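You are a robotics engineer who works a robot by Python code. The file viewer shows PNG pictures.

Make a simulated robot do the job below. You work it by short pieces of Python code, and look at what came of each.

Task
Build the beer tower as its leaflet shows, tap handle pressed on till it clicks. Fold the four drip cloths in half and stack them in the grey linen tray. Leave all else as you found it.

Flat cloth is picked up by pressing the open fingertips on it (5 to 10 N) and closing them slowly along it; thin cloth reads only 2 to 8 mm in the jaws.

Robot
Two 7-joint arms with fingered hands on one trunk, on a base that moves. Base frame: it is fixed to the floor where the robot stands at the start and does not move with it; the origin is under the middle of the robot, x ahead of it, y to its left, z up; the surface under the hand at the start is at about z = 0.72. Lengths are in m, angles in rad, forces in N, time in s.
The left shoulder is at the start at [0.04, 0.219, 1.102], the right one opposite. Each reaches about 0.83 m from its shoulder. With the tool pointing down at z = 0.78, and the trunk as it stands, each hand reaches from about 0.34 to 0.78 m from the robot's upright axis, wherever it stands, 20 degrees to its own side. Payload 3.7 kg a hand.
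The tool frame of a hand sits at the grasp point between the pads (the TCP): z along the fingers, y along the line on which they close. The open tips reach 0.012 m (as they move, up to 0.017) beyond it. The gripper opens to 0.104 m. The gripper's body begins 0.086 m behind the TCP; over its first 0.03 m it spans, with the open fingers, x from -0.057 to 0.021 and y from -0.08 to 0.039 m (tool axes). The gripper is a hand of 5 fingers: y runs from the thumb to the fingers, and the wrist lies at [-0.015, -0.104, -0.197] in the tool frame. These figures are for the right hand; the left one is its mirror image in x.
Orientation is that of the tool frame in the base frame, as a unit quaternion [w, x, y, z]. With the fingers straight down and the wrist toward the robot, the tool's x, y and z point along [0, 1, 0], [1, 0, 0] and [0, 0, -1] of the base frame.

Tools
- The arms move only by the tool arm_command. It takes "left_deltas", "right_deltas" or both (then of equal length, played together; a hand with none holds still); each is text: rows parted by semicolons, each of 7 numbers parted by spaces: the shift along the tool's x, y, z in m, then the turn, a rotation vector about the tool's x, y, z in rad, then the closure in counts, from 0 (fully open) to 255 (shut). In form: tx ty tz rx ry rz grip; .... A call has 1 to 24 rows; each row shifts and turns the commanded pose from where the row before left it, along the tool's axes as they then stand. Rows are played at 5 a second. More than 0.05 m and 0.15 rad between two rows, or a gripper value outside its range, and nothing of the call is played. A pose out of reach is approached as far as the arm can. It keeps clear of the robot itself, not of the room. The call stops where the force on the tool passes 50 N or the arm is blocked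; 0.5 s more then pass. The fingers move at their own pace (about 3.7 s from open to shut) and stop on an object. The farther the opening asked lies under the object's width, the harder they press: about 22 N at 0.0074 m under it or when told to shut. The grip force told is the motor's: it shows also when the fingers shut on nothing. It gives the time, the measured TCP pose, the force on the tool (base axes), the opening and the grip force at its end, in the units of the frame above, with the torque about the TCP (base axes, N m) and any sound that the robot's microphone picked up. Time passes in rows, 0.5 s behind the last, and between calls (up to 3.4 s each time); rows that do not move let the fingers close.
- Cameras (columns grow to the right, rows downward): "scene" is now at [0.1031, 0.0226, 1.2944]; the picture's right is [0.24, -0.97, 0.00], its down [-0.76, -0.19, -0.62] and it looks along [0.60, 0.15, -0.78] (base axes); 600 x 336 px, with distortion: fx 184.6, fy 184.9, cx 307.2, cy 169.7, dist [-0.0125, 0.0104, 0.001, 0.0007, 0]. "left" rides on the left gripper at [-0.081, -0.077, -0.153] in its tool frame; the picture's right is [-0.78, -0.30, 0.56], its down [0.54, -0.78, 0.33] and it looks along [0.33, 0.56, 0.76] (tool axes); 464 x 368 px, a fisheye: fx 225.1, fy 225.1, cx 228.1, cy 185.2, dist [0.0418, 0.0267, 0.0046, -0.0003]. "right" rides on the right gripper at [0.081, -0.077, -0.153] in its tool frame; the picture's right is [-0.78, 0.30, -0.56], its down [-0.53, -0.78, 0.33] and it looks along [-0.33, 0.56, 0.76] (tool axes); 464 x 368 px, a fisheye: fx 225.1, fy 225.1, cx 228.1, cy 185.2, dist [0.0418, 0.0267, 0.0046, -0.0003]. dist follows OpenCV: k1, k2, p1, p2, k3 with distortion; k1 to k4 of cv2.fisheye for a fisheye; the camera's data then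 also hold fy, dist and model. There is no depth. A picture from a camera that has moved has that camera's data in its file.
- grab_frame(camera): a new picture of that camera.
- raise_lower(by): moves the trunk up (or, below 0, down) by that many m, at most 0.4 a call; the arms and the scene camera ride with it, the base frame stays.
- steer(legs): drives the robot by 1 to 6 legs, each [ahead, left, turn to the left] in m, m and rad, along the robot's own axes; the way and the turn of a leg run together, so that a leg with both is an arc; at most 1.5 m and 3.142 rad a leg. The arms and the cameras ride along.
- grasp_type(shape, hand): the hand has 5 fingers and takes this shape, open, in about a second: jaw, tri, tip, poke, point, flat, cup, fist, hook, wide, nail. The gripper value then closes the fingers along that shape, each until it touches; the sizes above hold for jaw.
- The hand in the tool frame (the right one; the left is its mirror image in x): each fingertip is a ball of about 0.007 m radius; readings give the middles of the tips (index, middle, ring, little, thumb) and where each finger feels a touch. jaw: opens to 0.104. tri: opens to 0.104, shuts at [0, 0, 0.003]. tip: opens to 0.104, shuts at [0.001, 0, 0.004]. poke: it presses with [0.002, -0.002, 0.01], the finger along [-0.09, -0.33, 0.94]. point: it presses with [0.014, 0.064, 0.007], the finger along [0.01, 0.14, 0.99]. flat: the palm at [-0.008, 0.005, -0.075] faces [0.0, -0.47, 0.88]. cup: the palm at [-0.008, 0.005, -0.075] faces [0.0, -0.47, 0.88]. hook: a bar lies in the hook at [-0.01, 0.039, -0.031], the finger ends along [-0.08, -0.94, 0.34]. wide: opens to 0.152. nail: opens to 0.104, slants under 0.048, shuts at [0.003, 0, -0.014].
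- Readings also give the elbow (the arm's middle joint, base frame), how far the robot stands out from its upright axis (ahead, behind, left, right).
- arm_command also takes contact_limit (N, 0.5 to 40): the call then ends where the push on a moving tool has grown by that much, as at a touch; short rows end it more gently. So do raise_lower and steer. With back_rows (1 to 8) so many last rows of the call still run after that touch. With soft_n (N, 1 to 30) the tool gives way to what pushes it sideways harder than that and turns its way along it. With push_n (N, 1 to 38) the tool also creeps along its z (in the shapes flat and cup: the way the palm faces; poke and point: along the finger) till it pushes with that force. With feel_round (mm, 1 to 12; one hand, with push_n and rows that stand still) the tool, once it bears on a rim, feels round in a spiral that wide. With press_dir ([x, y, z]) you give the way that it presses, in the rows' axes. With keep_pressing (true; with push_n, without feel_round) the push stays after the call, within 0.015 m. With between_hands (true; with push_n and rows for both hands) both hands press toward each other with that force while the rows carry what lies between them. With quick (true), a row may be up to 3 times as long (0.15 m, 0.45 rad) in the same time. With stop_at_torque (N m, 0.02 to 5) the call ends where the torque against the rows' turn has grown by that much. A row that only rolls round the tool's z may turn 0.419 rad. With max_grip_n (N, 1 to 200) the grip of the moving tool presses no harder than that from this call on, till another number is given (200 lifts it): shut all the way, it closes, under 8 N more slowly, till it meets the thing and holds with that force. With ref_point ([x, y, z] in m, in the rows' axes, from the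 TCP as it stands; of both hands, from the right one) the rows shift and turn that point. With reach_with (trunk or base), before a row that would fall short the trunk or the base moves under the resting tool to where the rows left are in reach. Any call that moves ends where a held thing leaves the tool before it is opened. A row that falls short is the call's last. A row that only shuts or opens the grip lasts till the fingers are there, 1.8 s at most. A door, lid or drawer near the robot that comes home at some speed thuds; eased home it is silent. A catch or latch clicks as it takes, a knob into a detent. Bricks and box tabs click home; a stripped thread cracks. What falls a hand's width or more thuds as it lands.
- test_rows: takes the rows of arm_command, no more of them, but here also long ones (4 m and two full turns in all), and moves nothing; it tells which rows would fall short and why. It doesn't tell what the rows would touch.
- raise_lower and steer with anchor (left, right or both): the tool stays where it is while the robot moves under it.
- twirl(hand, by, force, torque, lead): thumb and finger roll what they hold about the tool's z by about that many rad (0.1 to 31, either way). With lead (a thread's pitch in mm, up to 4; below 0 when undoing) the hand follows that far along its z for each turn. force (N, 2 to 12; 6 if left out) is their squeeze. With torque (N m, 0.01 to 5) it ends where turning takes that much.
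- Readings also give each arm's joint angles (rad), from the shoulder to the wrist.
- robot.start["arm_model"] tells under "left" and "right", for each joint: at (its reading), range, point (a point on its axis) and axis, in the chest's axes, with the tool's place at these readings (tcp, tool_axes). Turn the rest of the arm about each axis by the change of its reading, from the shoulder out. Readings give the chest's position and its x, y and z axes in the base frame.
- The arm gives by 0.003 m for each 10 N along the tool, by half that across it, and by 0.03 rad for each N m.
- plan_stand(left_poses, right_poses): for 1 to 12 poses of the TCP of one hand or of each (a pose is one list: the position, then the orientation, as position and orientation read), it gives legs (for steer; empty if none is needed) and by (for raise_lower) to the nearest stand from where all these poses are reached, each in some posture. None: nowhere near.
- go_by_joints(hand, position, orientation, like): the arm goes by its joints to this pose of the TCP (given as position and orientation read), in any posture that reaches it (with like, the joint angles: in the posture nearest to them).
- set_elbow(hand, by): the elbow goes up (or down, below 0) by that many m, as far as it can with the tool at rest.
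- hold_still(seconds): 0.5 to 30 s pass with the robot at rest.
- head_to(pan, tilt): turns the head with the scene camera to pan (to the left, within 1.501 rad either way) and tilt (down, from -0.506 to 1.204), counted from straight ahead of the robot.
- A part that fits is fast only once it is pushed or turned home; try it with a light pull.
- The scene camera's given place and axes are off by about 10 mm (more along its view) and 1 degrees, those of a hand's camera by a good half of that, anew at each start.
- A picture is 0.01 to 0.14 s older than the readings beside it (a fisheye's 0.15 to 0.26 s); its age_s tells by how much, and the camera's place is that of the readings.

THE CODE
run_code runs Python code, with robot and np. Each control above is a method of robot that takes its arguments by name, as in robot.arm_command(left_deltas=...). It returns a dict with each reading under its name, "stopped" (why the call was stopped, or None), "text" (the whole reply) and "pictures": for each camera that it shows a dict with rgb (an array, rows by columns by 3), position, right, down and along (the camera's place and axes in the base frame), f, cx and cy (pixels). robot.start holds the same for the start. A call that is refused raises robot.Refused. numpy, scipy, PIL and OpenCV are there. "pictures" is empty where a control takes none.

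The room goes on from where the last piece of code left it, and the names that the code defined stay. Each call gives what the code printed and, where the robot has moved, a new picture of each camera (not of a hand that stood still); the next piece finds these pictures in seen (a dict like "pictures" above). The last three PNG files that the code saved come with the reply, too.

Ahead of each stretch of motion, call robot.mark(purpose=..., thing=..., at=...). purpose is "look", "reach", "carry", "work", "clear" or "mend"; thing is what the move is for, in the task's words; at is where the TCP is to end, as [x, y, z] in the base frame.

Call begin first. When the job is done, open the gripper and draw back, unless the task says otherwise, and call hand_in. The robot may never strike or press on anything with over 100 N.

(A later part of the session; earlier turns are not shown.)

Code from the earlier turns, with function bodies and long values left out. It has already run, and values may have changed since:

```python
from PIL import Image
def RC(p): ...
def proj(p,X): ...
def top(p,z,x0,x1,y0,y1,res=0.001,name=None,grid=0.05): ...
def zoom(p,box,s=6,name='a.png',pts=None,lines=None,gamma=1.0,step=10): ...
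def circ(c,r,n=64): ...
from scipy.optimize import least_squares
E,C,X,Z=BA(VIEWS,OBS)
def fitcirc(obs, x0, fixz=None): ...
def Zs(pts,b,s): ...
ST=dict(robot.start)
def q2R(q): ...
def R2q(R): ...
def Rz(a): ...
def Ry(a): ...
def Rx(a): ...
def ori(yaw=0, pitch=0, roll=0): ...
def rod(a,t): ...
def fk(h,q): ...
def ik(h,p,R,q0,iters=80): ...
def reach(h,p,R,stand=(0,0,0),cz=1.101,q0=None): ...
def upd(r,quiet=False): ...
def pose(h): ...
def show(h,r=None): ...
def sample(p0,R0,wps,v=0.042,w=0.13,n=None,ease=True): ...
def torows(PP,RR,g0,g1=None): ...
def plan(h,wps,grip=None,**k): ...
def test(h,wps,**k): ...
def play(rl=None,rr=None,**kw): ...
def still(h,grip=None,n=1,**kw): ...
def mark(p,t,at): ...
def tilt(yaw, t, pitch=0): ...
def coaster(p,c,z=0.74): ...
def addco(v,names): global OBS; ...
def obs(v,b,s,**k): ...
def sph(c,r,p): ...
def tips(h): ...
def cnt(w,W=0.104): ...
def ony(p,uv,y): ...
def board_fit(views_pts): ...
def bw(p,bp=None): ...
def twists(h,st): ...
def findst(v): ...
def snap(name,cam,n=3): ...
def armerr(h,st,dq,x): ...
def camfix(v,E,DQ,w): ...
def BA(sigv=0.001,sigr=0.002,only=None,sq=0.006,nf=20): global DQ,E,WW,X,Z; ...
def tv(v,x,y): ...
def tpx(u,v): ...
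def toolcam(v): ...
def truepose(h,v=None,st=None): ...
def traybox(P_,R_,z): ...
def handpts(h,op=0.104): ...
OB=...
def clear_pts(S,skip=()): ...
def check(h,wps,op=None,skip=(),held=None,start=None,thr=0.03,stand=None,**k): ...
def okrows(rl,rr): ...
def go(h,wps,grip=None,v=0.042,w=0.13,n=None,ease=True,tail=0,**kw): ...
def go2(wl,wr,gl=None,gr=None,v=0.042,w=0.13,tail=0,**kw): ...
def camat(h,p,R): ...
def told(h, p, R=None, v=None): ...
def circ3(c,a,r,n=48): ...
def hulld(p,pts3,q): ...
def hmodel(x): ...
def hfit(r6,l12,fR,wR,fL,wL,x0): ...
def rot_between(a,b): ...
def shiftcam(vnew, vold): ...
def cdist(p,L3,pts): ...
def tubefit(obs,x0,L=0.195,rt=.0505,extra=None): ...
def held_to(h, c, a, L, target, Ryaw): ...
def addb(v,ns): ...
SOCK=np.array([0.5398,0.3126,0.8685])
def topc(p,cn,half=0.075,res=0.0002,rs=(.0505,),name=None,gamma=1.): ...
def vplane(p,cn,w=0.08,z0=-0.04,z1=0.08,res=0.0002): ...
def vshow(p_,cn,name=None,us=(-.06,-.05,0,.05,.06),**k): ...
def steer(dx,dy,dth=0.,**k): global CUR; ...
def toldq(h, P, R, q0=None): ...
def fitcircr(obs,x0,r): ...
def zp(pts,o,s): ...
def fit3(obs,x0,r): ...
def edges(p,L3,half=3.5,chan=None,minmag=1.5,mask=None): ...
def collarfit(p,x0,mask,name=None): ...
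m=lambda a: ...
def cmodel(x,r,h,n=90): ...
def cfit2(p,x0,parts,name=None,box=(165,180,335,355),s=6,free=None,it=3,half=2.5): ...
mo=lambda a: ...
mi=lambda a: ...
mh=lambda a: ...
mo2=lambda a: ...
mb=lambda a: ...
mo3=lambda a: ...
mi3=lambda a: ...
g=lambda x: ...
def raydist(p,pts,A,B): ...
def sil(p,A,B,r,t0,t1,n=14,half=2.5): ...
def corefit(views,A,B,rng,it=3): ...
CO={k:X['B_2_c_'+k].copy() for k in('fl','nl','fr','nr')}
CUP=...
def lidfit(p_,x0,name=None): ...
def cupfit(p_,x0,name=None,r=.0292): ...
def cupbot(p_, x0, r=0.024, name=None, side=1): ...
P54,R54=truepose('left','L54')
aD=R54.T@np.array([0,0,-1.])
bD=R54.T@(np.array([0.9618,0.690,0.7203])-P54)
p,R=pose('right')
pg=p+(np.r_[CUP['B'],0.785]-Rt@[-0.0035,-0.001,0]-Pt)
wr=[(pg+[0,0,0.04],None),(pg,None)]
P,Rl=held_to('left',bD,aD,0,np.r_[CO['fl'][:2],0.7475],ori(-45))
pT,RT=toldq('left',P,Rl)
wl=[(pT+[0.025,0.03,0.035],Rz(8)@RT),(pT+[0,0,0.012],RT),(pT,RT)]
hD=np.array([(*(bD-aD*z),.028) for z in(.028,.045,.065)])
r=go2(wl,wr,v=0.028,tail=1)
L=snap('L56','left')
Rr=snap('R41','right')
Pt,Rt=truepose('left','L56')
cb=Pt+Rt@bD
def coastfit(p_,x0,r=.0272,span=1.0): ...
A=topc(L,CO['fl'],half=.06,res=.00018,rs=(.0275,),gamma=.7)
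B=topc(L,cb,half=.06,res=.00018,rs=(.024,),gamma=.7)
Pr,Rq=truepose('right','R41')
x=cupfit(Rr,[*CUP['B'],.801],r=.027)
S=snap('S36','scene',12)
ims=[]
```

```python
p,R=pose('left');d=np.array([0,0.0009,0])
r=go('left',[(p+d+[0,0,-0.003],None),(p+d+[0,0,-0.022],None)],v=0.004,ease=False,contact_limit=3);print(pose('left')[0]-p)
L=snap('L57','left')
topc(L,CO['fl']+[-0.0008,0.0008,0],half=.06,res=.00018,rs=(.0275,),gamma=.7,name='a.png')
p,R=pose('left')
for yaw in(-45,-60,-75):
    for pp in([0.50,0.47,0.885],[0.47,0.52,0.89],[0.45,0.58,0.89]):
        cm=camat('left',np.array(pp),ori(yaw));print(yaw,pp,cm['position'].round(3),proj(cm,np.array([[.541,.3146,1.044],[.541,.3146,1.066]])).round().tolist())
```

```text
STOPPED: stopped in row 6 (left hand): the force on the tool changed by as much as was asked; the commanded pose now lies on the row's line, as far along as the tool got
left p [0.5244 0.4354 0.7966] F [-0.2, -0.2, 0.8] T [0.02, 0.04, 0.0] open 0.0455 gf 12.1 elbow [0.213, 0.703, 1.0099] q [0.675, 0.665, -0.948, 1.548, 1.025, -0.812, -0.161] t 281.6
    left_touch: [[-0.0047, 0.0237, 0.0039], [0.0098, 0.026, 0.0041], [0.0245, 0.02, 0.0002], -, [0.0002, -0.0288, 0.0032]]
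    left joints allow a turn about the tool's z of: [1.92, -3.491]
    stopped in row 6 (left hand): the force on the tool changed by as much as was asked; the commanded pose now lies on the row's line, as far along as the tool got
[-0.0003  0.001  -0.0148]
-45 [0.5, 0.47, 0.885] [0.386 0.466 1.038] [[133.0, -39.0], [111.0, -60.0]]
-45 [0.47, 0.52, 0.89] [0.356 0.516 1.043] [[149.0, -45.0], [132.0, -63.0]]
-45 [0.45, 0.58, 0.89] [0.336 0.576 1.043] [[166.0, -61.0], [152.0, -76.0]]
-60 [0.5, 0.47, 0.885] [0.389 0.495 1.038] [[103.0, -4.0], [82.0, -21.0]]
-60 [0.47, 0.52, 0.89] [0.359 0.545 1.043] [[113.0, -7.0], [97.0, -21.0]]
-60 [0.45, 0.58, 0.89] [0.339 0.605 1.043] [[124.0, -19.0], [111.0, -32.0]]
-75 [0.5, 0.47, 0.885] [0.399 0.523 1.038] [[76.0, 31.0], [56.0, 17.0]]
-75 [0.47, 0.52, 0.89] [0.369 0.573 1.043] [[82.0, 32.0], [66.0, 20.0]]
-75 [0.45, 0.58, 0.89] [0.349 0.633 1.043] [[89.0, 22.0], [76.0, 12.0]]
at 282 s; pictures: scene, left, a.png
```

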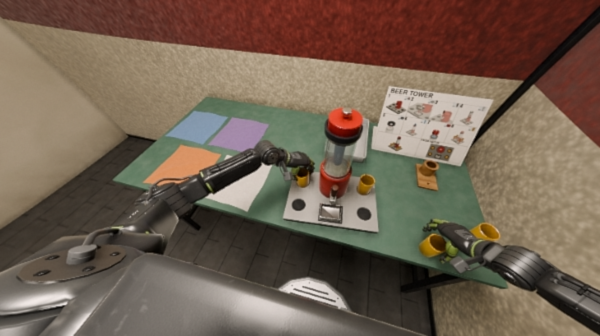

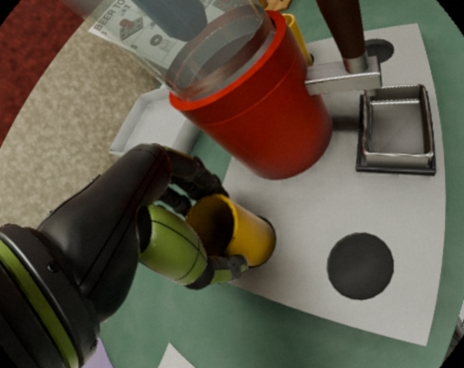

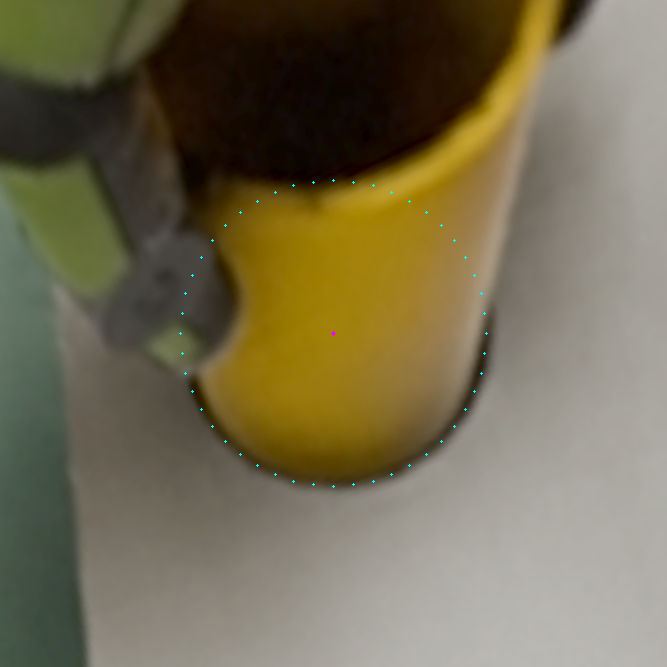

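```python
OB['cupD']=(*CO['fl'][:2],.03,.73,.815);OB.pop('cupB',None)
mark('clear','cup',[0.49,0.51,0.885])
r=play(['0 0 0 0 0 0 %d'%cnt(.072,.152)],['0 0 0 0 0 0 255'],max_grip_n=12);show('left');show('right',r)
Rr=snap('R42','right');Pr,Rq=truepose('right','R42');xb=cupbot(Rr,[*CUP['B'],.7203]);print(xb)
bB=Rq.T@(xb[0]-Pr);aB=Rq.T@np.array([0,0,-1.]);print(bB)
P,Rl=held_to('right',bB,aB,0,np.r_[CO['nr'][:2],0.7475],ori(18));pT,RT=toldq('right',P,Rl)
p,R=pose('right');pl,Rl=pose('left')
wr=[(p+[0.005,0.01,0.045],None),(pT+[-0.012,-0.04,0.03],RT),(pT+[0,0,0.012],RT),(pT,RT)]
wl=[(pl+[0,0.001,0.04],None),(np.array([0.49,0.51,0.885]),ori(-72,14))]
hB=np.array([(*(bB-aB*z),.028) for z in(.028,.045,.065)])
check('right',wr,held=hB,op=.05,thr=.04);check('left',wl,op=.072,thr=.04)
print(ST['right_gripper_force'],ST['right_opening'])
```

```text
left p [0.5243 0.4354 0.7963] F [-0.3, 0.1, 0.0] T [-0.01, -0.03, 0.01] open 0.073 gf 0.0 elbow [0.213, 0.703, 1.0099] q [0.674, 0.667, -0.948, 1.548, 1.025, -0.81, -0.162] t 284.7
right p [ 0.3706 -0.0437  0.7842] F [-0.8, 0.4, -0.1] T [-0.08, -0.1, -0.11] open 0.0447 gf 12.0 elbow [0.066, -0.228, 1.1369] q [0.161, 1.391, -0.846, 1.983, 0.682, -0.452, 0.595] t 284.7
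    left_mean force: [0.0, 0.03, 0.0]
    right_mean force: [-0.72, 0.35, 0.09]
    right_touch: [[0.0052, 0.0232, 0.0041], [-0.0111, 0.023, 0.0028], [-0.0234, 0.016, -0.0003], -, [-0.0005, -0.0314, 0.0026]]
    left joints allow a turn about the tool's z of: [1.92, -3.491]
    right joints allow a turn about the tool's z of: [1.745, 0.0]
(array([ 0.3705, -0.048 ,  0.7203]), 0.14)
[-0.0035 -0.0005  0.0643]
right n 15 ik err 0.0 q [ 0.54  0.68 -0.99  1.97  0.39 -1.19  0.76] elbow [ 0.185 -0.107  0.99 ] {'hand-cupA': (0.034, 15), 'held-table': (0.0, 0)}
left n 9 ik err 0.0 q [ 0.66  0.89 -0.72  1.55  1.78 -1.06 -1.04] elbow [0.182 0.757 1.05 ] {'hand-tube': (0.031, 1), 'hand-base': (0.021, 0), 'hand-cupD': (0.002, 0)}
12.0 0.0447
at 285 s; pictures: scene, right, left
```

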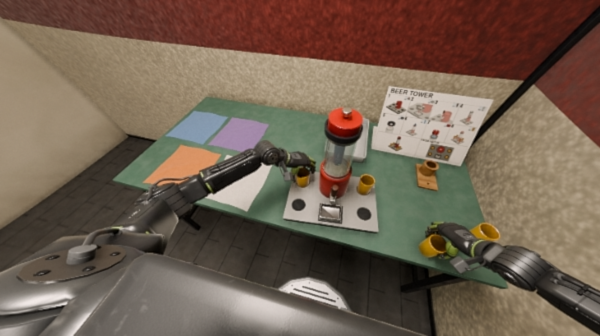

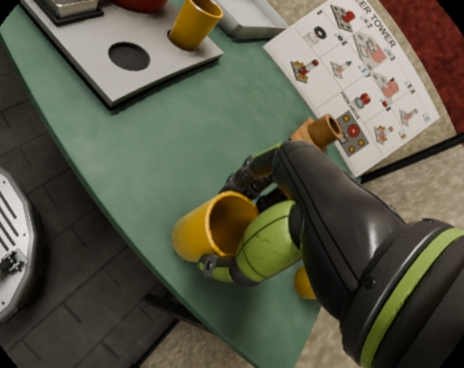

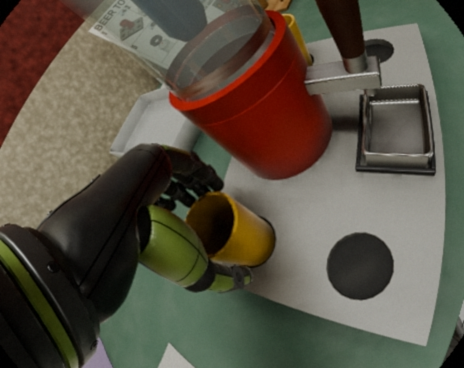

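```python
wl=[(pl+[0,0.001,0.04],None),(np.array([0.49,0.51,0.885]),ori(-72,14))]
mark('carry','cup',pT.round(4).tolist())
r=go2(wl,wr,v=0.03,tail=1)
L=snap('L58','left',8);Rr=snap('R43','right')
Pt,Rt=truepose('right','R43');cb=Pt+Rt@bB;xb=cupbot(Rr,cb);xc_=coastfit(Rr,CO['nr']);print(cb,xb,xc_)
A=topc(Rr,CO['nr'],half=.06,res=.00018,rs=(.0275,),gamma=.7);B=topc(Rr,cb,half=.06,res=.00018,rs=(.024,),gamma=.7)
Image.fromarray(np.hstack([A,B])).save('a.png')
vshow(L,np.array([.5405,.314,1.0441]),'b.png',us=(-.056,-.0503,0,.0503,.056),z0=-.05,z1=.09,res=.00016);print(L['position'])
```

```text
left p [0.49   0.51   0.8848] F [0.1, 0.0, -0.5] T [-0.05, 0.01, 0.0] open 0.073 gf 0.0 elbow [0.1813, 0.7599, 1.0501] q [0.66, 0.901, -0.731, 1.562, 1.787, -1.047, -1.037] t 288.5
right p [0.4474 0.1798 0.8123] F [-0.3, 0.4, -0.5] T [-0.06, -0.04, -0.08] open 0.043 gf 12.2 elbow [0.177, -0.1041, 0.985] q [0.504, 0.674, -0.934, 1.979, 0.394, -1.196, 0.721] t 288.5
    right_touch: [[0.0045, 0.0223, 0.0038], [-0.0108, 0.0226, 0.0042], [-0.0239, 0.0147, -0.0008], -, [-0.0001, -0.0312, 0.0031]]
    left joints allow a turn about the tool's z of: [2.269, -3.491]
    right joints allow a turn about the tool's z of: [1.222, -3.665]
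[0.4476 0.1747 0.7482] (array([0.4456, 0.1749, 0.7482]), 0.21) (array([0.4482, 0.1761, 0.7396]), 0.1)
[0.3768 0.5948 1.0145]
at 289 s; pictures: scene, right, left, a.png, b.png
```

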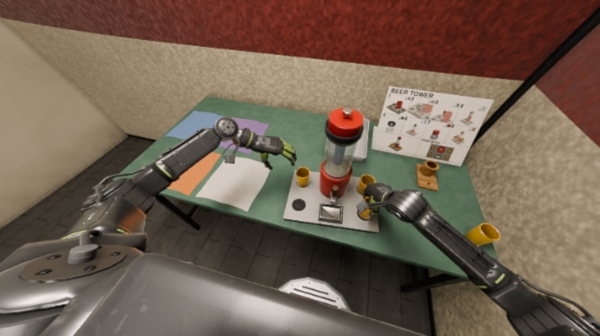

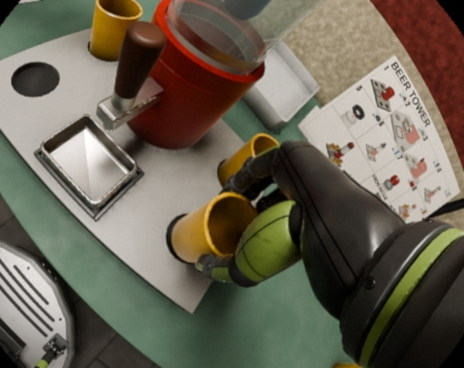

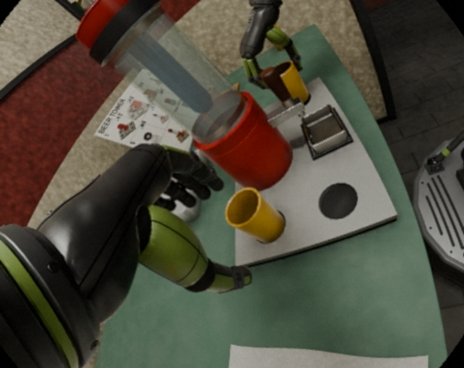

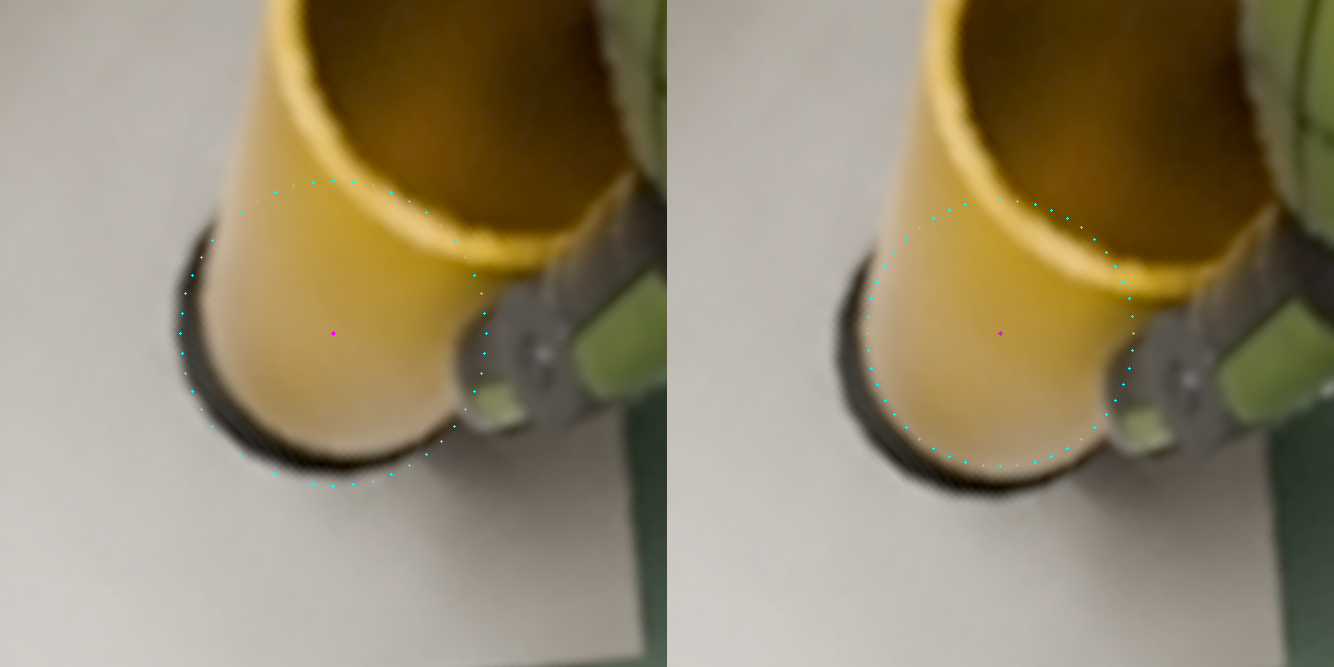

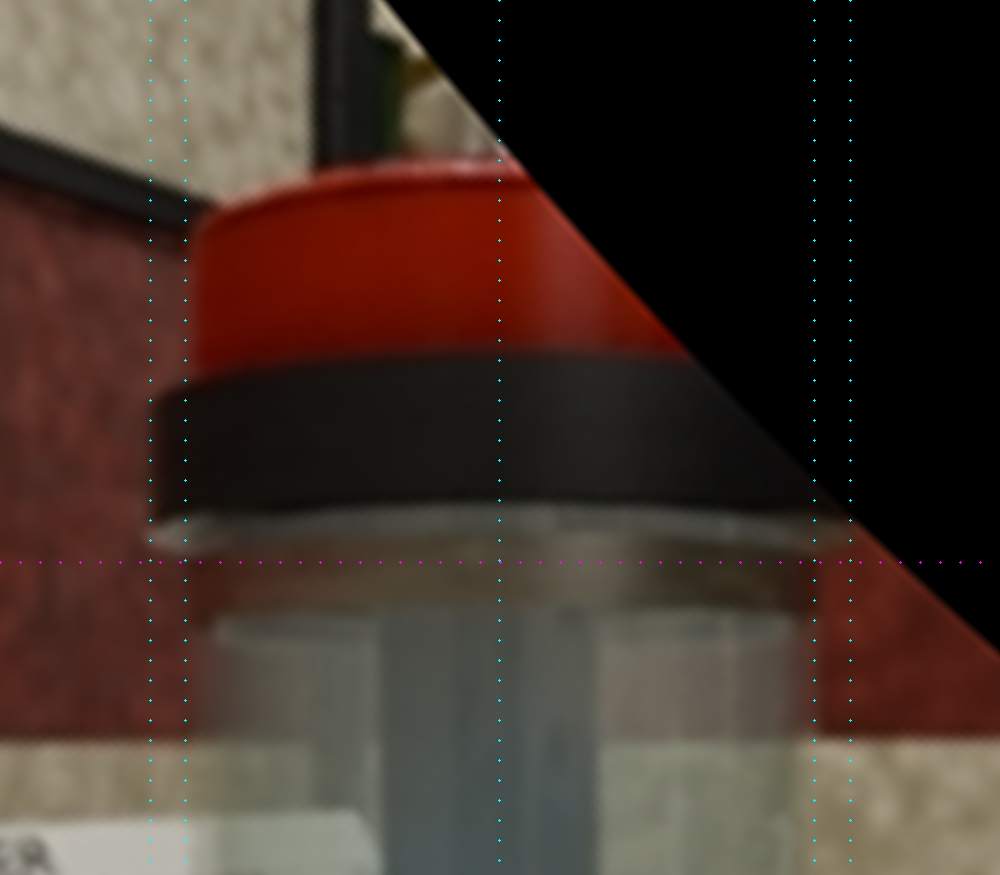

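```python
p,R=pose('right');d=np.array([0.0024,0.0012,0])
r=go('right',[(p+d+[0,0,-0.003],None),(p+d+[0,0,-0.023],None)],v=0.004,ease=False,contact_limit=3);print(pose('right')[0]-p)
Rr=snap('R44','right')
topc(Rr,xc_[0],half=.06,res=.00018,rs=(.0275,),gamma=.7,name='a.png')
p,R=pose('right')
OB['cupB']=(*CO['nr'][:2],.03,.73,.815)
for v in('R40','R41'):print(cupfit(C[v],[*CUP['C'],.801],r=.027))
for yaw in(-20,-35,-50):
    wps=[(p+[0,0,0.04],None),(np.array([0.45,0.08,0.875]),ori(5)),(np.r_[CUP['C']+[0,0.03],0.865],ori(yaw)),(np.r_[CUP['C'],0.84],ori(yaw)),(np.r_[CUP['C'],0.785],ori(yaw))]
    print(yaw);e=check('right',wps,op=.08,thr=.03)
    for y2 in(20,35,50):
        w2=[(np.r_[CUP['C'],0.83],ori(yaw)),(np.array([0.39,0.0,0.91]),ori((yaw+y2)/2)),(np.array([0.365,0.2,0.915]),ori(y2)),(np.array([0.37,0.38,0.88]),ori(y2)),(np.r_[CO['nl'][:2],0.83],ori(y2)),(np.r_[CO['nl'][:2],0.797],ori(y2))]
        if yaw==-35: print('  ',y2,end=' ');check('right',w2,op=.05,held=hB,start=e,skip=('cupC','table'),thr=.04)
```

```text
STOPPED: stopped in row 7 (right hand): the force on the tool changed by as much as was asked; the commanded pose now lies on the row's line, as far along as the tool got
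right p [0.4494 0.181  0.7975] F [-0.8, 0.4, 0.6] T [-0.02, 0.02, -0.04] open 0.0445 gf 11.6 elbow [0.1749, -0.099, 0.9801] q [0.489, 0.658, -0.942, 1.937, 0.375, -1.159, 0.714] t 290.4
    right_touch: [[0.0055, 0.0224, 0.0038], [-0.0106, 0.023, 0.0046], [-0.0241, 0.0161, 0.001], -, [-0.0006, -0.0311, 0.003]]
    right joints allow a turn about the tool's z of: [1.571, -3.665]
    stopped in row 7 (right hand): the force on the tool changed by as much as was asked; the commanded pose now lies on the row's line, as far along as the tool got
[ 0.002   0.0012 -0.0148]
(array([ 0.4496, -0.2151,  0.801 ]), np.float64(0.0264), 0.16)
(array([ 0.4547, -0.2302,  0.801 ]), np.float64(0.029), 0.48)
-20
right n 26 ik err 0.0 q [ 0.37  1.31 -0.85  1.52  0.77 -0.59  0.89] elbow [ 0.09  -0.222  1.119] {'hand-cupC': (0.008, 26), 'hand-cupA': (0.016, 0), 'hand-cupB': (0.003, 0)}
-35
right n 26 ik err 0.0 q [ 0.38  1.26 -0.83  1.56  0.59 -0.81  1.24] elbow [ 0.096 -0.217  1.108] {'hand-cupC': (0.007, 26), 'hand-cupA': (0.016, 0), 'hand-cupB': (0.003, 0)}
   20 right n 40 ik err 0.0 q [ 1.    0.03 -1.64  1.53  0.37 -1.28  1.33] elbow [0.309 0.093 1.031] {'hand-handle': (0.015, 32), 'hand-cupD': (0.031, 40), 'held-handle': (0.034, 30)}
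   35 right n 40 ik err 0.0 q [ 0.93  0.09 -1.53  1.55  0.41 -1.14  0.97] elbow [0.298 0.072 1.015] {'hand-handle': (0.013, 30), 'hand-cupD': (0.023, 40), 'held-handle': (0.033, 30)}
   50 right n 40 ik err 0.0 q [ 0.88  0.13 -1.43  1.53  0.55 -1.01  0.58] elbow [0.29  0.06  1.005] {'hand-handle': (0.016, 30), 'hand-cupD': (0.017, 40), 'held-handle': (0.032, 30)}
-50
right n 26 ik err 0.0 q [ 0.44  1.21 -0.85  1.57  0.52 -1.03  1.48] elbow [ 0.109 -0.21   1.095] {'hand-cupC': (0.007, 26), 'hand-cupA': (0.016, 0), 'hand-cupB': (0.003, 0)}
at 290 s; pictures: scene, right, a.png
```

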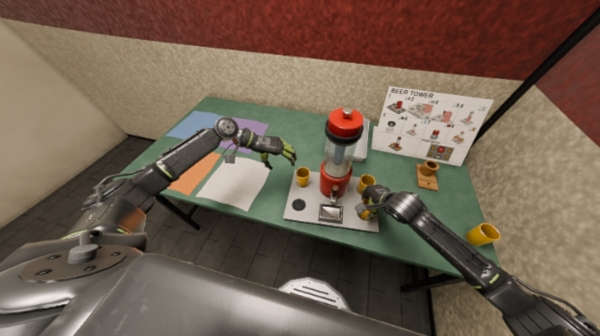

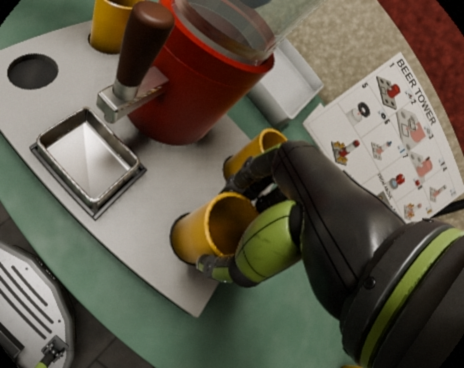

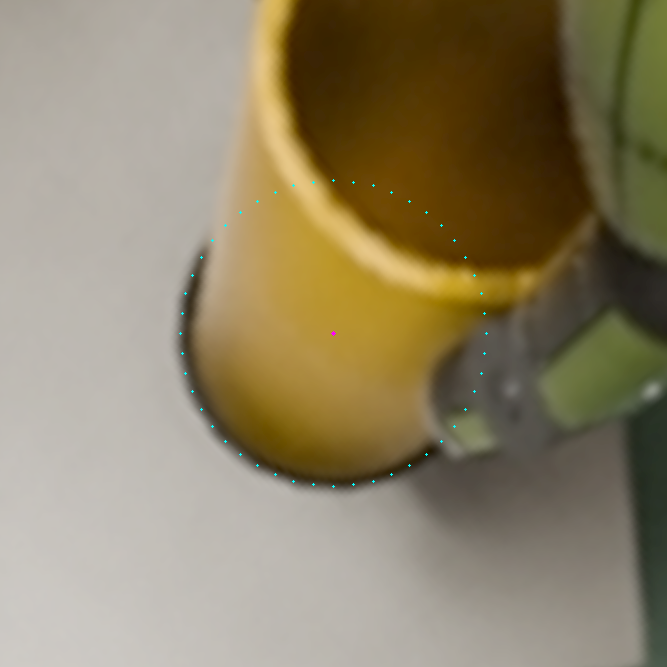

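```python
p,R=pose('right')
CUP['C']=np.array([0.451,-0.219]);yaw=-15
pC,RC_=toldq('right',np.r_[CUP['C'],0.84]-ori(yaw)@[-0.0035,-0.001,0],ori(yaw))
mark('clear','cup',(p+[0,0,0.045]).round(4).tolist())
r=still('right',cnt(0.07,.152),n=1)
wps=[(p+[0,0,0.04],None),(np.array([0.45,0.08,0.87]),ori(10)),(pC+[0,0.04,0.022],RC_),(pC,RC_)]
mark('reach','cup',pC.round(4).tolist())
r=go('right',wps,grip=cnt(0.082,.152),tail=1)
Rr=snap('R45','right');x=cupfit(Rr,[*CUP['C'],.801],'a.png',r=.027);print(x)
```

```text
right p [0.4495 0.1807 0.7972] F [0.0, 0.4, -0.1] T [-0.05, 0.0, -0.04] open 0.0712 gf 0.0 elbow [0.174, -0.0999, 0.98] q [0.489, 0.658, -0.942, 1.937, 0.372, -1.157, 0.714] t 291.5
    left_mean force: [0.01, 0.03, -0.55]
    right_mean force: [-0.26, 0.28, 0.26]
    right joints allow a turn about the tool's z of: [1.571, -3.665]
right p [ 0.4525 -0.2148  0.8401] F [-0.8, 0.5, 0.0] T [-0.07, -0.11, -0.06] open 0.0833 gf 0.0 elbow [0.0729, -0.228, 1.1421] q [0.22, 1.389, -0.588, 1.632, 0.935, -0.667, 0.702] t 295.3
    right joints allow a turn about the tool's z of: [2.793, -0.175]
(array([ 0.4534, -0.2185,  0.801 ]), np.float64(0.0266), 0.01)
at 295 s; pictures: scene, right, a.png
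```

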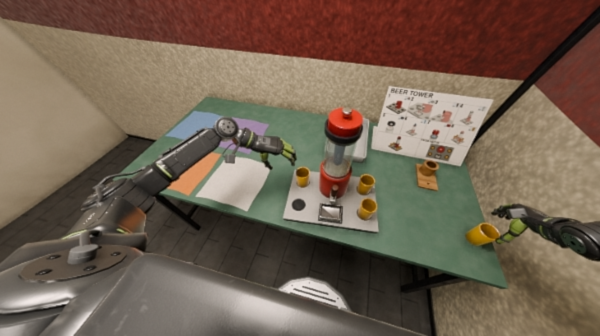

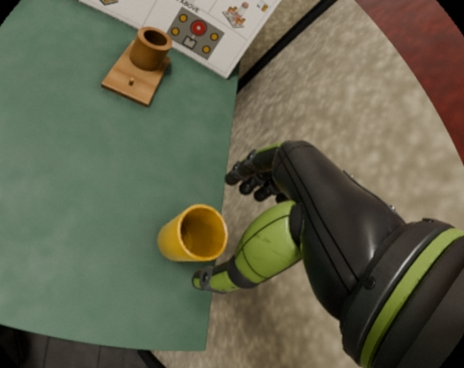

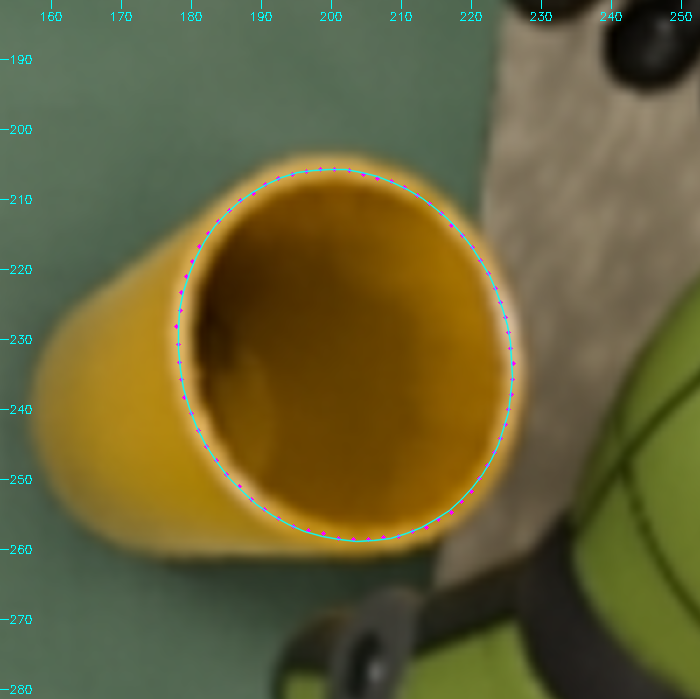

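```python
Pt,Rt=truepose('right','R45');p,R=pose('right');CUP['C']=np.array([0.4528,-0.2187])
pg=p+(np.r_[CUP['C'],0.785]-Rt@[-0.0035,-0.001,0]-Pt);print(pg)
r=go('right',[(pg+[0,0,0.03],None),(pg,None)],v=0.025)
r=still('right',255,n=1,max_grip_n=12);print(r.get('right_touch'))
Rr=snap('R46','right');Pr,Rq=truepose('right','R46');xb=cupbot(Rr,[*CUP['C'],.7203]);print(xb)
bB=Rq.T@(xb[0]-Pr);aB=Rq.T@np.array([0,0,-1.]);print(bB)
OB.pop('cupC',None)
p,R=pose('right')
wps=[(p+[0,0.005,0.045],None),(np.array([0.372,-0.085,0.95]),ori(22))]
e=check('right',wps,held=hB,op=.05,thr=.04)
# sweep of the hand during the drive
HP=handpts('right',.05);allp=np.vstack([HP,hB]);best={}
for t in np.linspace(0,1,40):
    S_=np.c_[e[0]+[-0.012*t,0.447*t,0]+allp[:,:3]@e[1].T,allp[:,3]]
    for n,c in clear_pts(S_,()).items(): best[n]=min(best.get(n,9),round(float(c),3))
print({k:v for k,v in best.items() if v<.08})
pl,Rl=pose('left');HP=handpts('left',.073);best={}
for t in np.linspace(0,1,40):
    S_=np.c_[pl+[-0.012*t,0.447*t,0]+HP[:,:3]@Rl.T,HP[:,3]]
    for n,c in clear_pts(S_,()).items(): best[n]=min(best.get(n,9),round(float(c),3))
print({k:v for k,v in best.items() if v<.08})
```

```text
[ 0.4555 -0.2151  0.7844]
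right p [ 0.4555 -0.215   0.7849] F [-1.0, 0.3, -0.4] T [-0.06, -0.17, -0.05] open 0.0833 gf 0.0 elbow [0.0809, -0.2162, 1.1021] q [0.213, 1.255, -0.616, 1.504, 0.85, -0.606, 0.668] t 296.6
    right joints allow a turn about the tool's z of: [2.618, -0.175]
right p [ 0.4554 -0.215   0.785 ] F [-0.8, 0.8, -0.2] T [-0.09, -0.15, -0.08] open 0.0465 gf 11.8 elbow [0.0809, -0.2162, 1.1021] q [0.211, 1.257, -0.616, 1.504, 0.848, -0.606, 0.67] t 299.3
    left_mean force: [0.01, 0.05, -0.55]
    right_mean force: [-1.04, 0.49, -0.15]
    right_touch: [[0.0052, 0.0251, 0.0045], [-0.0106, 0.0262, 0.0031], [-0.0235, 0.0187, -0.0002], -, [-0.0008, -0.0284, 0.0036]]
    right joints allow a turn about the tool's z of: [2.618, -0.175]
[[0.0052, 0.0251, 0.0045], [-0.0106, 0.0262, 0.0031], [-0.0235, 0.0187, -0.0002], None, [-0.0008, -0.0284, 0.0036]]
(array([ 0.4546, -0.22  ,  0.7203]), 0.23)
[-0.004   0.0012  0.0653]
right n 12 ik err 0.0 q [ 0.27  1.86 -0.69  2.15  1.53 -0.44  0.1 ] elbow [ 0.037 -0.229  1.283] {'held-table': (0.001, 0)}
{'tube': 0.063, 'tap2': 0.075, 'handle': 0.042, 'collar': 0.067}
{'cupD': 0.068}
at 299 s; pictures: scene, right
```

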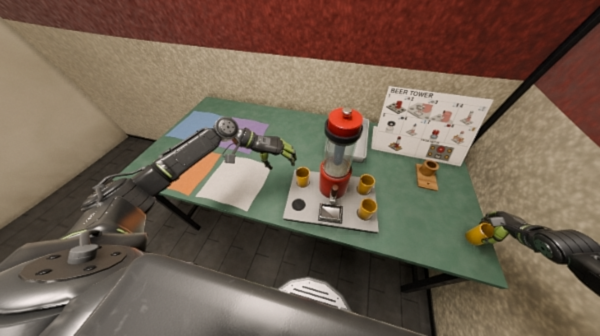

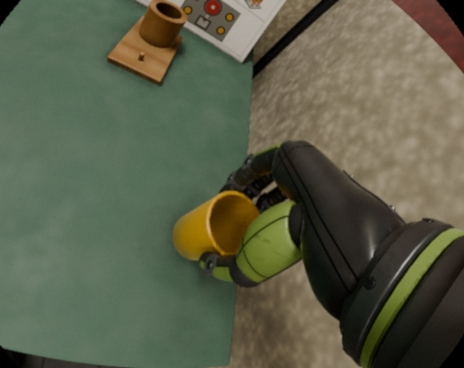

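```python
mark('carry','cup',[0.4233,0.4327,0.80])
r=go('right',wps,v=0.034);print(r.get('right_touch'))
r=steer(-0.012,0.447,0);show('left');show('right')
P,Rl=held_to('right',bB,aB,0,np.r_[CO['nl'][:2],0.7485],ori(12));pT,RT=toldq('right',P,Rl)
p,R=pose('right')
wps=[(np.array([0.395,0.425,0.89]),ori(16)),(pT+[0,0,0.03],RT),(pT,RT)]
check('right',wps,held=hB,op=.05,thr=.05)
S=snap('S37','scene');Rr=snap('R47','right');print(coastfit(Rr,CO['nl'],span=3))
```

```text
right p [ 0.3719 -0.0856  0.9507] F [0.0, 0.5, -0.9] T [-0.05, -0.05, -0.02] open 0.0462 gf 11.9 elbow [0.036, -0.2251, 1.2889] q [0.251, 1.874, -0.677, 2.143, 1.543, -0.424, 0.089] t 301.6
    right_touch: [[0.0044, 0.0242, 0.004], [-0.0103, 0.0244, 0.0027], [-0.0244, 0.0182, 0.0003], -, [-0.0014, -0.0291, 0.003]]
    right joints allow a turn about the tool's z of: [0.0, 0.0]
[[0.0044, 0.0242, 0.004], [-0.0103, 0.0244, 0.0027], [-0.0244, 0.0182, 0.0003], None, [-0.0014, -0.0291, 0.003]]
robot [-0.0096, 0.7478, 0.001] t 305.0 ['right_touch: [[0.0051, 0.0247, 0.0033], [-0.0108, 0.0242, 0.0027], [-0.0235, 0.0188, 0.0001], -, [-0.0002, -0.0287, 0.0031]]']
left p [0.4799 0.9574 0.8848] F [-0.4, -0.1, -0.1] T [0.01, -0.04, 0.05] open 0.073 gf 0.1 elbow [0.1709, 1.2081, 1.0501] q [0.661, 0.899, -0.733, 1.559, 1.787, -1.047, -1.038] t 305.0
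right p [0.3616 0.363  0.9504] F [-0.2, 0.0, -0.6] T [0.02, -0.03, 0.0] open 0.046 gf 12.0 elbow [0.026, 0.223, 1.2891] q [0.251, 1.873, -0.677, 2.143, 1.545, -0.424, 0.089] t 305.0
right n 9 ik err 0.0 q [ 0.23  1.14 -0.64  1.97  0.69 -0.84  0.58] elbow [0.081 0.245 1.067] {'hand-base': (0.042, 9), 'hand-cupD': (0.037, 9), 'held-table': (0.029, 9)}
(array([0.4184, 0.4373, 0.7406]), 0.11)
at 305 s; pictures: scene, right, left
```

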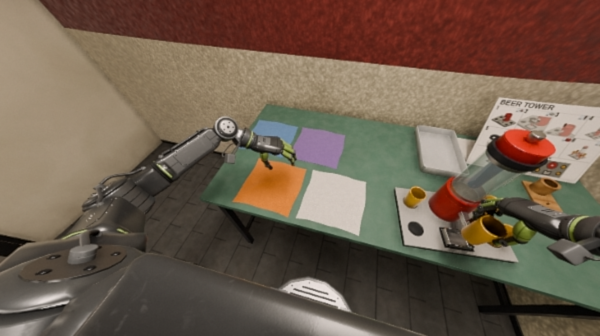

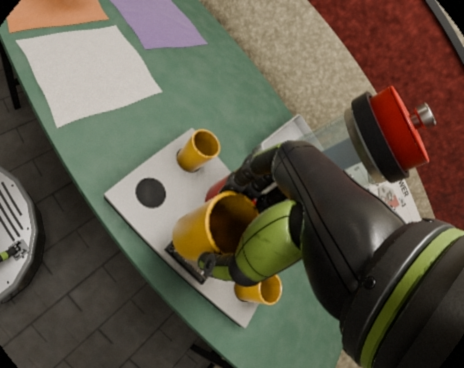

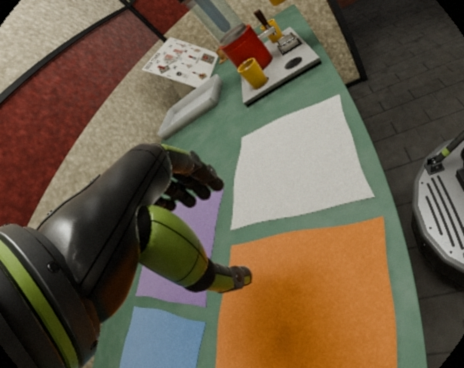

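```python
wr=[(np.array([0.395,0.425,0.89]),ori(16)),(pT+[-0.002,0.002,0.03],RT),(pT+[-0.002,0.002,0],RT)]
wl=[(np.array([0.485,0.90,0.85]),ori(-25)),(np.array([0.485,0.855,0.80]),ori(0))]
r=go2(wl,wr,cnt(0.08,.152),None,v=0.028,tail=1)
Rr=snap('R48','right');L=snap('L59','left',6);S=snap('S38','scene',6)
Pt,Rt=truepose('right','R48');cb=Pt+Rt@bB;xb=cupbot(Rr,cb);xc_=coastfit(Rr,CO['nl']+[-.002,.002,0]);print(cb,xb,xc_)
A=topc(Rr,xc_[0],half=.06,res=.00018,rs=(.0275,),gamma=.7);B=topc(Rr,xb[0],half=.06,res=.00018,rs=(.024,),gamma=.7)
Image.fromarray(np.hstack([A,B])).save('a.png')
top(S,0.722,0.3,0.95,0.58,1.32,0.0007,'b.png');
```

```text
left p [0.4853 0.8549 0.8003] F [0.1, 0.2, 0.7] T [-0.01, 0.06, -0.03] open 0.0805 gf 0.1 elbow [0.1949, 1.0969, 0.965] q [0.555, 0.468, -0.927, 1.778, 0.202, -1.347, 0.948] t 308.3
right p [0.4197 0.4387 0.8133] F [-0.4, 0.4, -0.4] T [-0.06, -0.05, -0.03] open 0.046 gf 12.3 elbow [0.0782, 0.2461, 1.07] q [0.218, 1.145, -0.635, 1.977, 0.688, -0.829, 0.585] t 308.3
    right_touch: [[0.0049, 0.0244, 0.0037], [-0.0092, 0.0249, 0.0026], [-0.0233, 0.019, 0.0001], -, [-0.0018, -0.0297, 0.0028]]
    left joints allow a turn about the tool's z of: [3.491, -1.396]
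    right joints allow a turn about the tool's z of: [1.396, -3.491]
[0.4211 0.4341 0.7484] (array([0.4198, 0.4349, 0.7484]), 0.13) (array([0.4235, 0.4363, 0.7406]), 0.22)
at 308 s; pictures: scene, right, left, a.png, b.png
```

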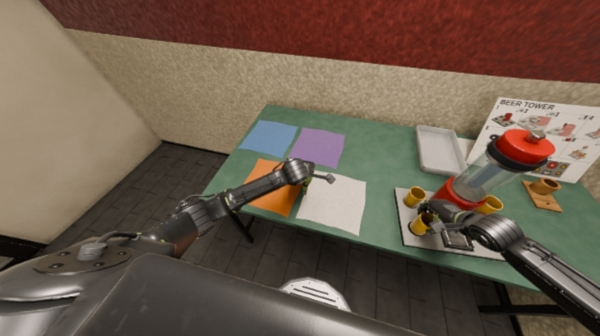

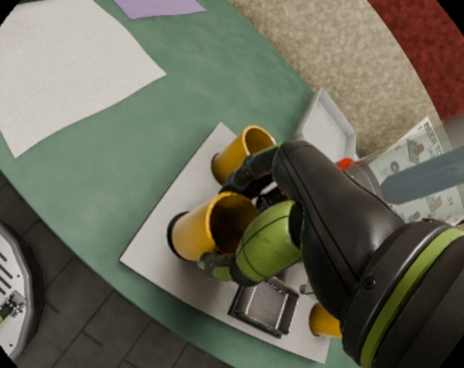

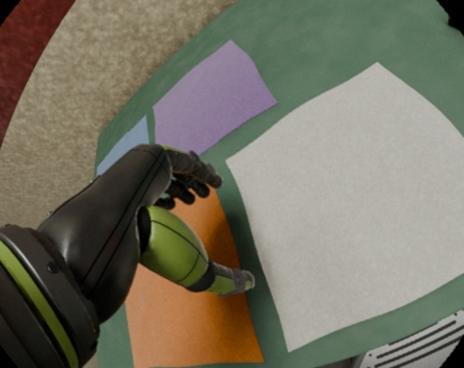

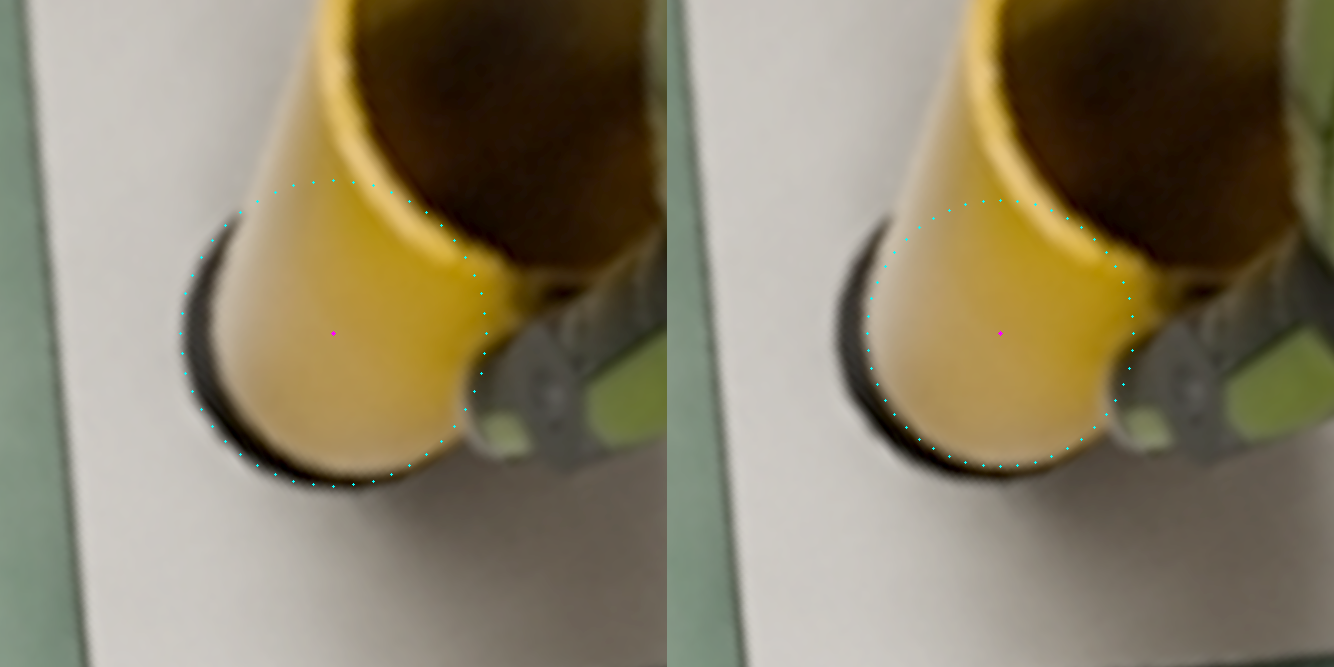

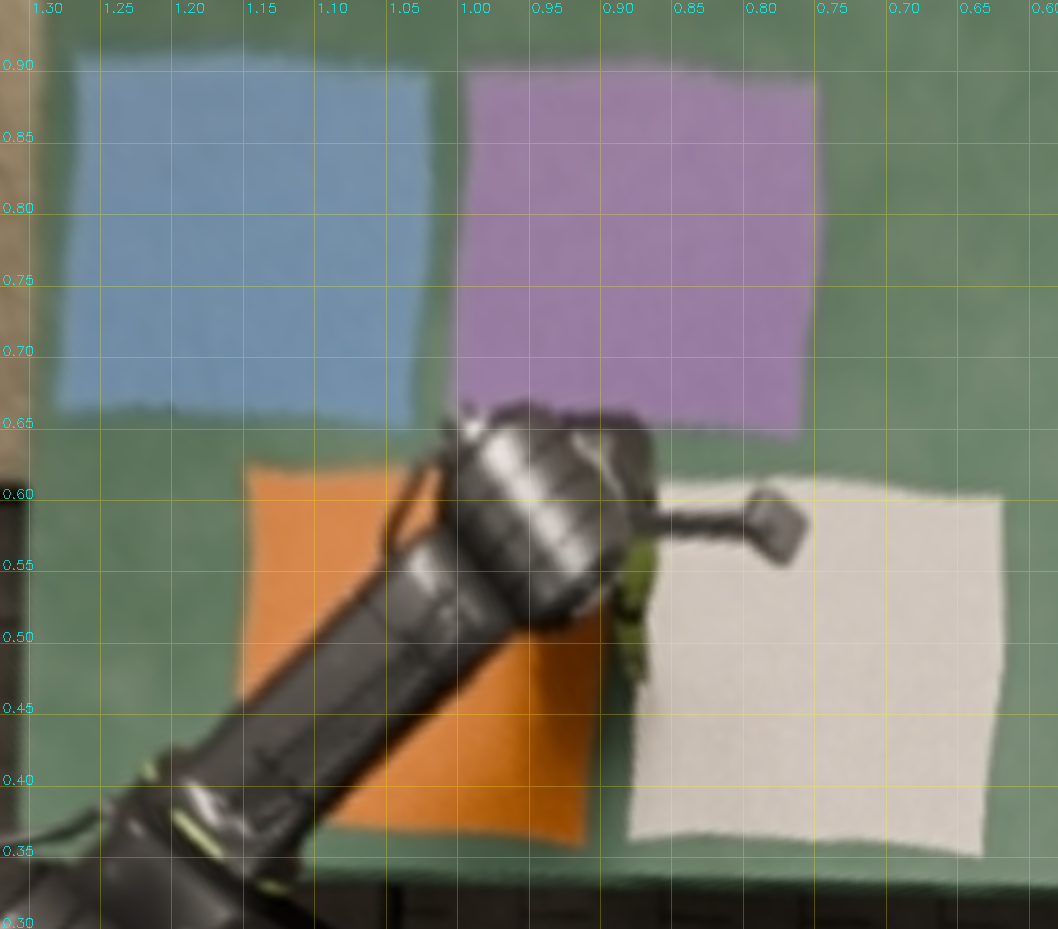

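```python
p,R=pose('right');d=np.array([0.0037,0.0014,0])
r=go('right',[(p+d+[0,0,-0.002],None),(p+d+[0,0,-0.005],None),(p+d+[0,0,-0.024],None)],v=0.004,ease=False,contact_limit=3);print(pose('right')[0]-p)
Rr=snap('R49','right')
topc(Rr,xc_[0],half=.06,res=.00018,rs=(.0275,),gamma=.7,name='a.png')
top(L,0.722,0.33,0.65,0.6,0.92,0.0003,'b.png',grid=.05)
# how close may the two hands stand, side by side?
pl,Rl=pose('left');pr,Rq=pose('right')
for sp,yw,t in[(.21,0,0),(.21,3,3),(.20,4,4),(.19,0,8),(.22,0,0)]:
    wl=[(np.array([.485,.75+sp/2,.74]),tilt(-yw,-t,0))];wr=[(pr+[0,0,.05],None),(np.array([.485,.75-sp/2,.80]),tilt(yw,t,0)),(np.array([.485,.75-sp/2,.74]),tilt(yw,t,0))]
    rl=plan('left',wl,n=16);rr=plan('right',wr,n=16)
    print(sp,yw,t,[camat(h,*w[-1])['position'].round(3) for h,w in(('left',wl),('right',wr))],robot.test_rows(left_deltas=';'.join(rl),right_deltas=';'.join(rr))['text'][:200].split('\n')[0])
```

```text
STOPPED: stopped in row 7 (right hand): the force on the tool changed by as much as was asked; the commanded pose now lies on the row's line, as far along as the tool got
right p [0.4243 0.441  0.7982] F [0.2, -0.3, -0.1] T [0.05, 0.0, 0.01] open 0.0462 gf 11.9 elbow [0.081, 0.2521, 1.0591] q [0.22, 1.103, -0.649, 1.934, 0.663, -0.815, 0.569] t 310.1
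    right_touch: [[0.0047, 0.024, 0.004], [-0.0098, 0.0253, 0.0025], [-0.0241, 0.0186, 0.0], -, [-0.0001, -0.0291, 0.0025]]
    right joints allow a turn about the tool's z of: [1.571, -3.316]
    stopped in row 7 (right hand): the force on the tool changed by as much as was asked; the commanded pose now lies on the row's line, as far along as the tool got
[ 0.0046  0.0023 -0.0151]
0.21 0 0 [array([0.408, 0.772, 0.893]), array([0.41 , 0.721, 0.896])] every row is in reach
0.21 3 3 [array([0.404, 0.784, 0.897]), array([0.406, 0.709, 0.899])] every row is in reach
0.2 4 4 [array([0.403, 0.783, 0.898]), array([0.405, 0.709, 0.901])] every row is in reach
0.19 0 8 [array([0.408, 0.784, 0.903]), array([0.41 , 0.708, 0.905])] every row is in reach
0.22 0 0 [array([0.408, 0.777, 0.893]), array([0.41 , 0.716, 0.896])] every row is in reach
at 310 s; pictures: scene, right, a.png, b.png
```

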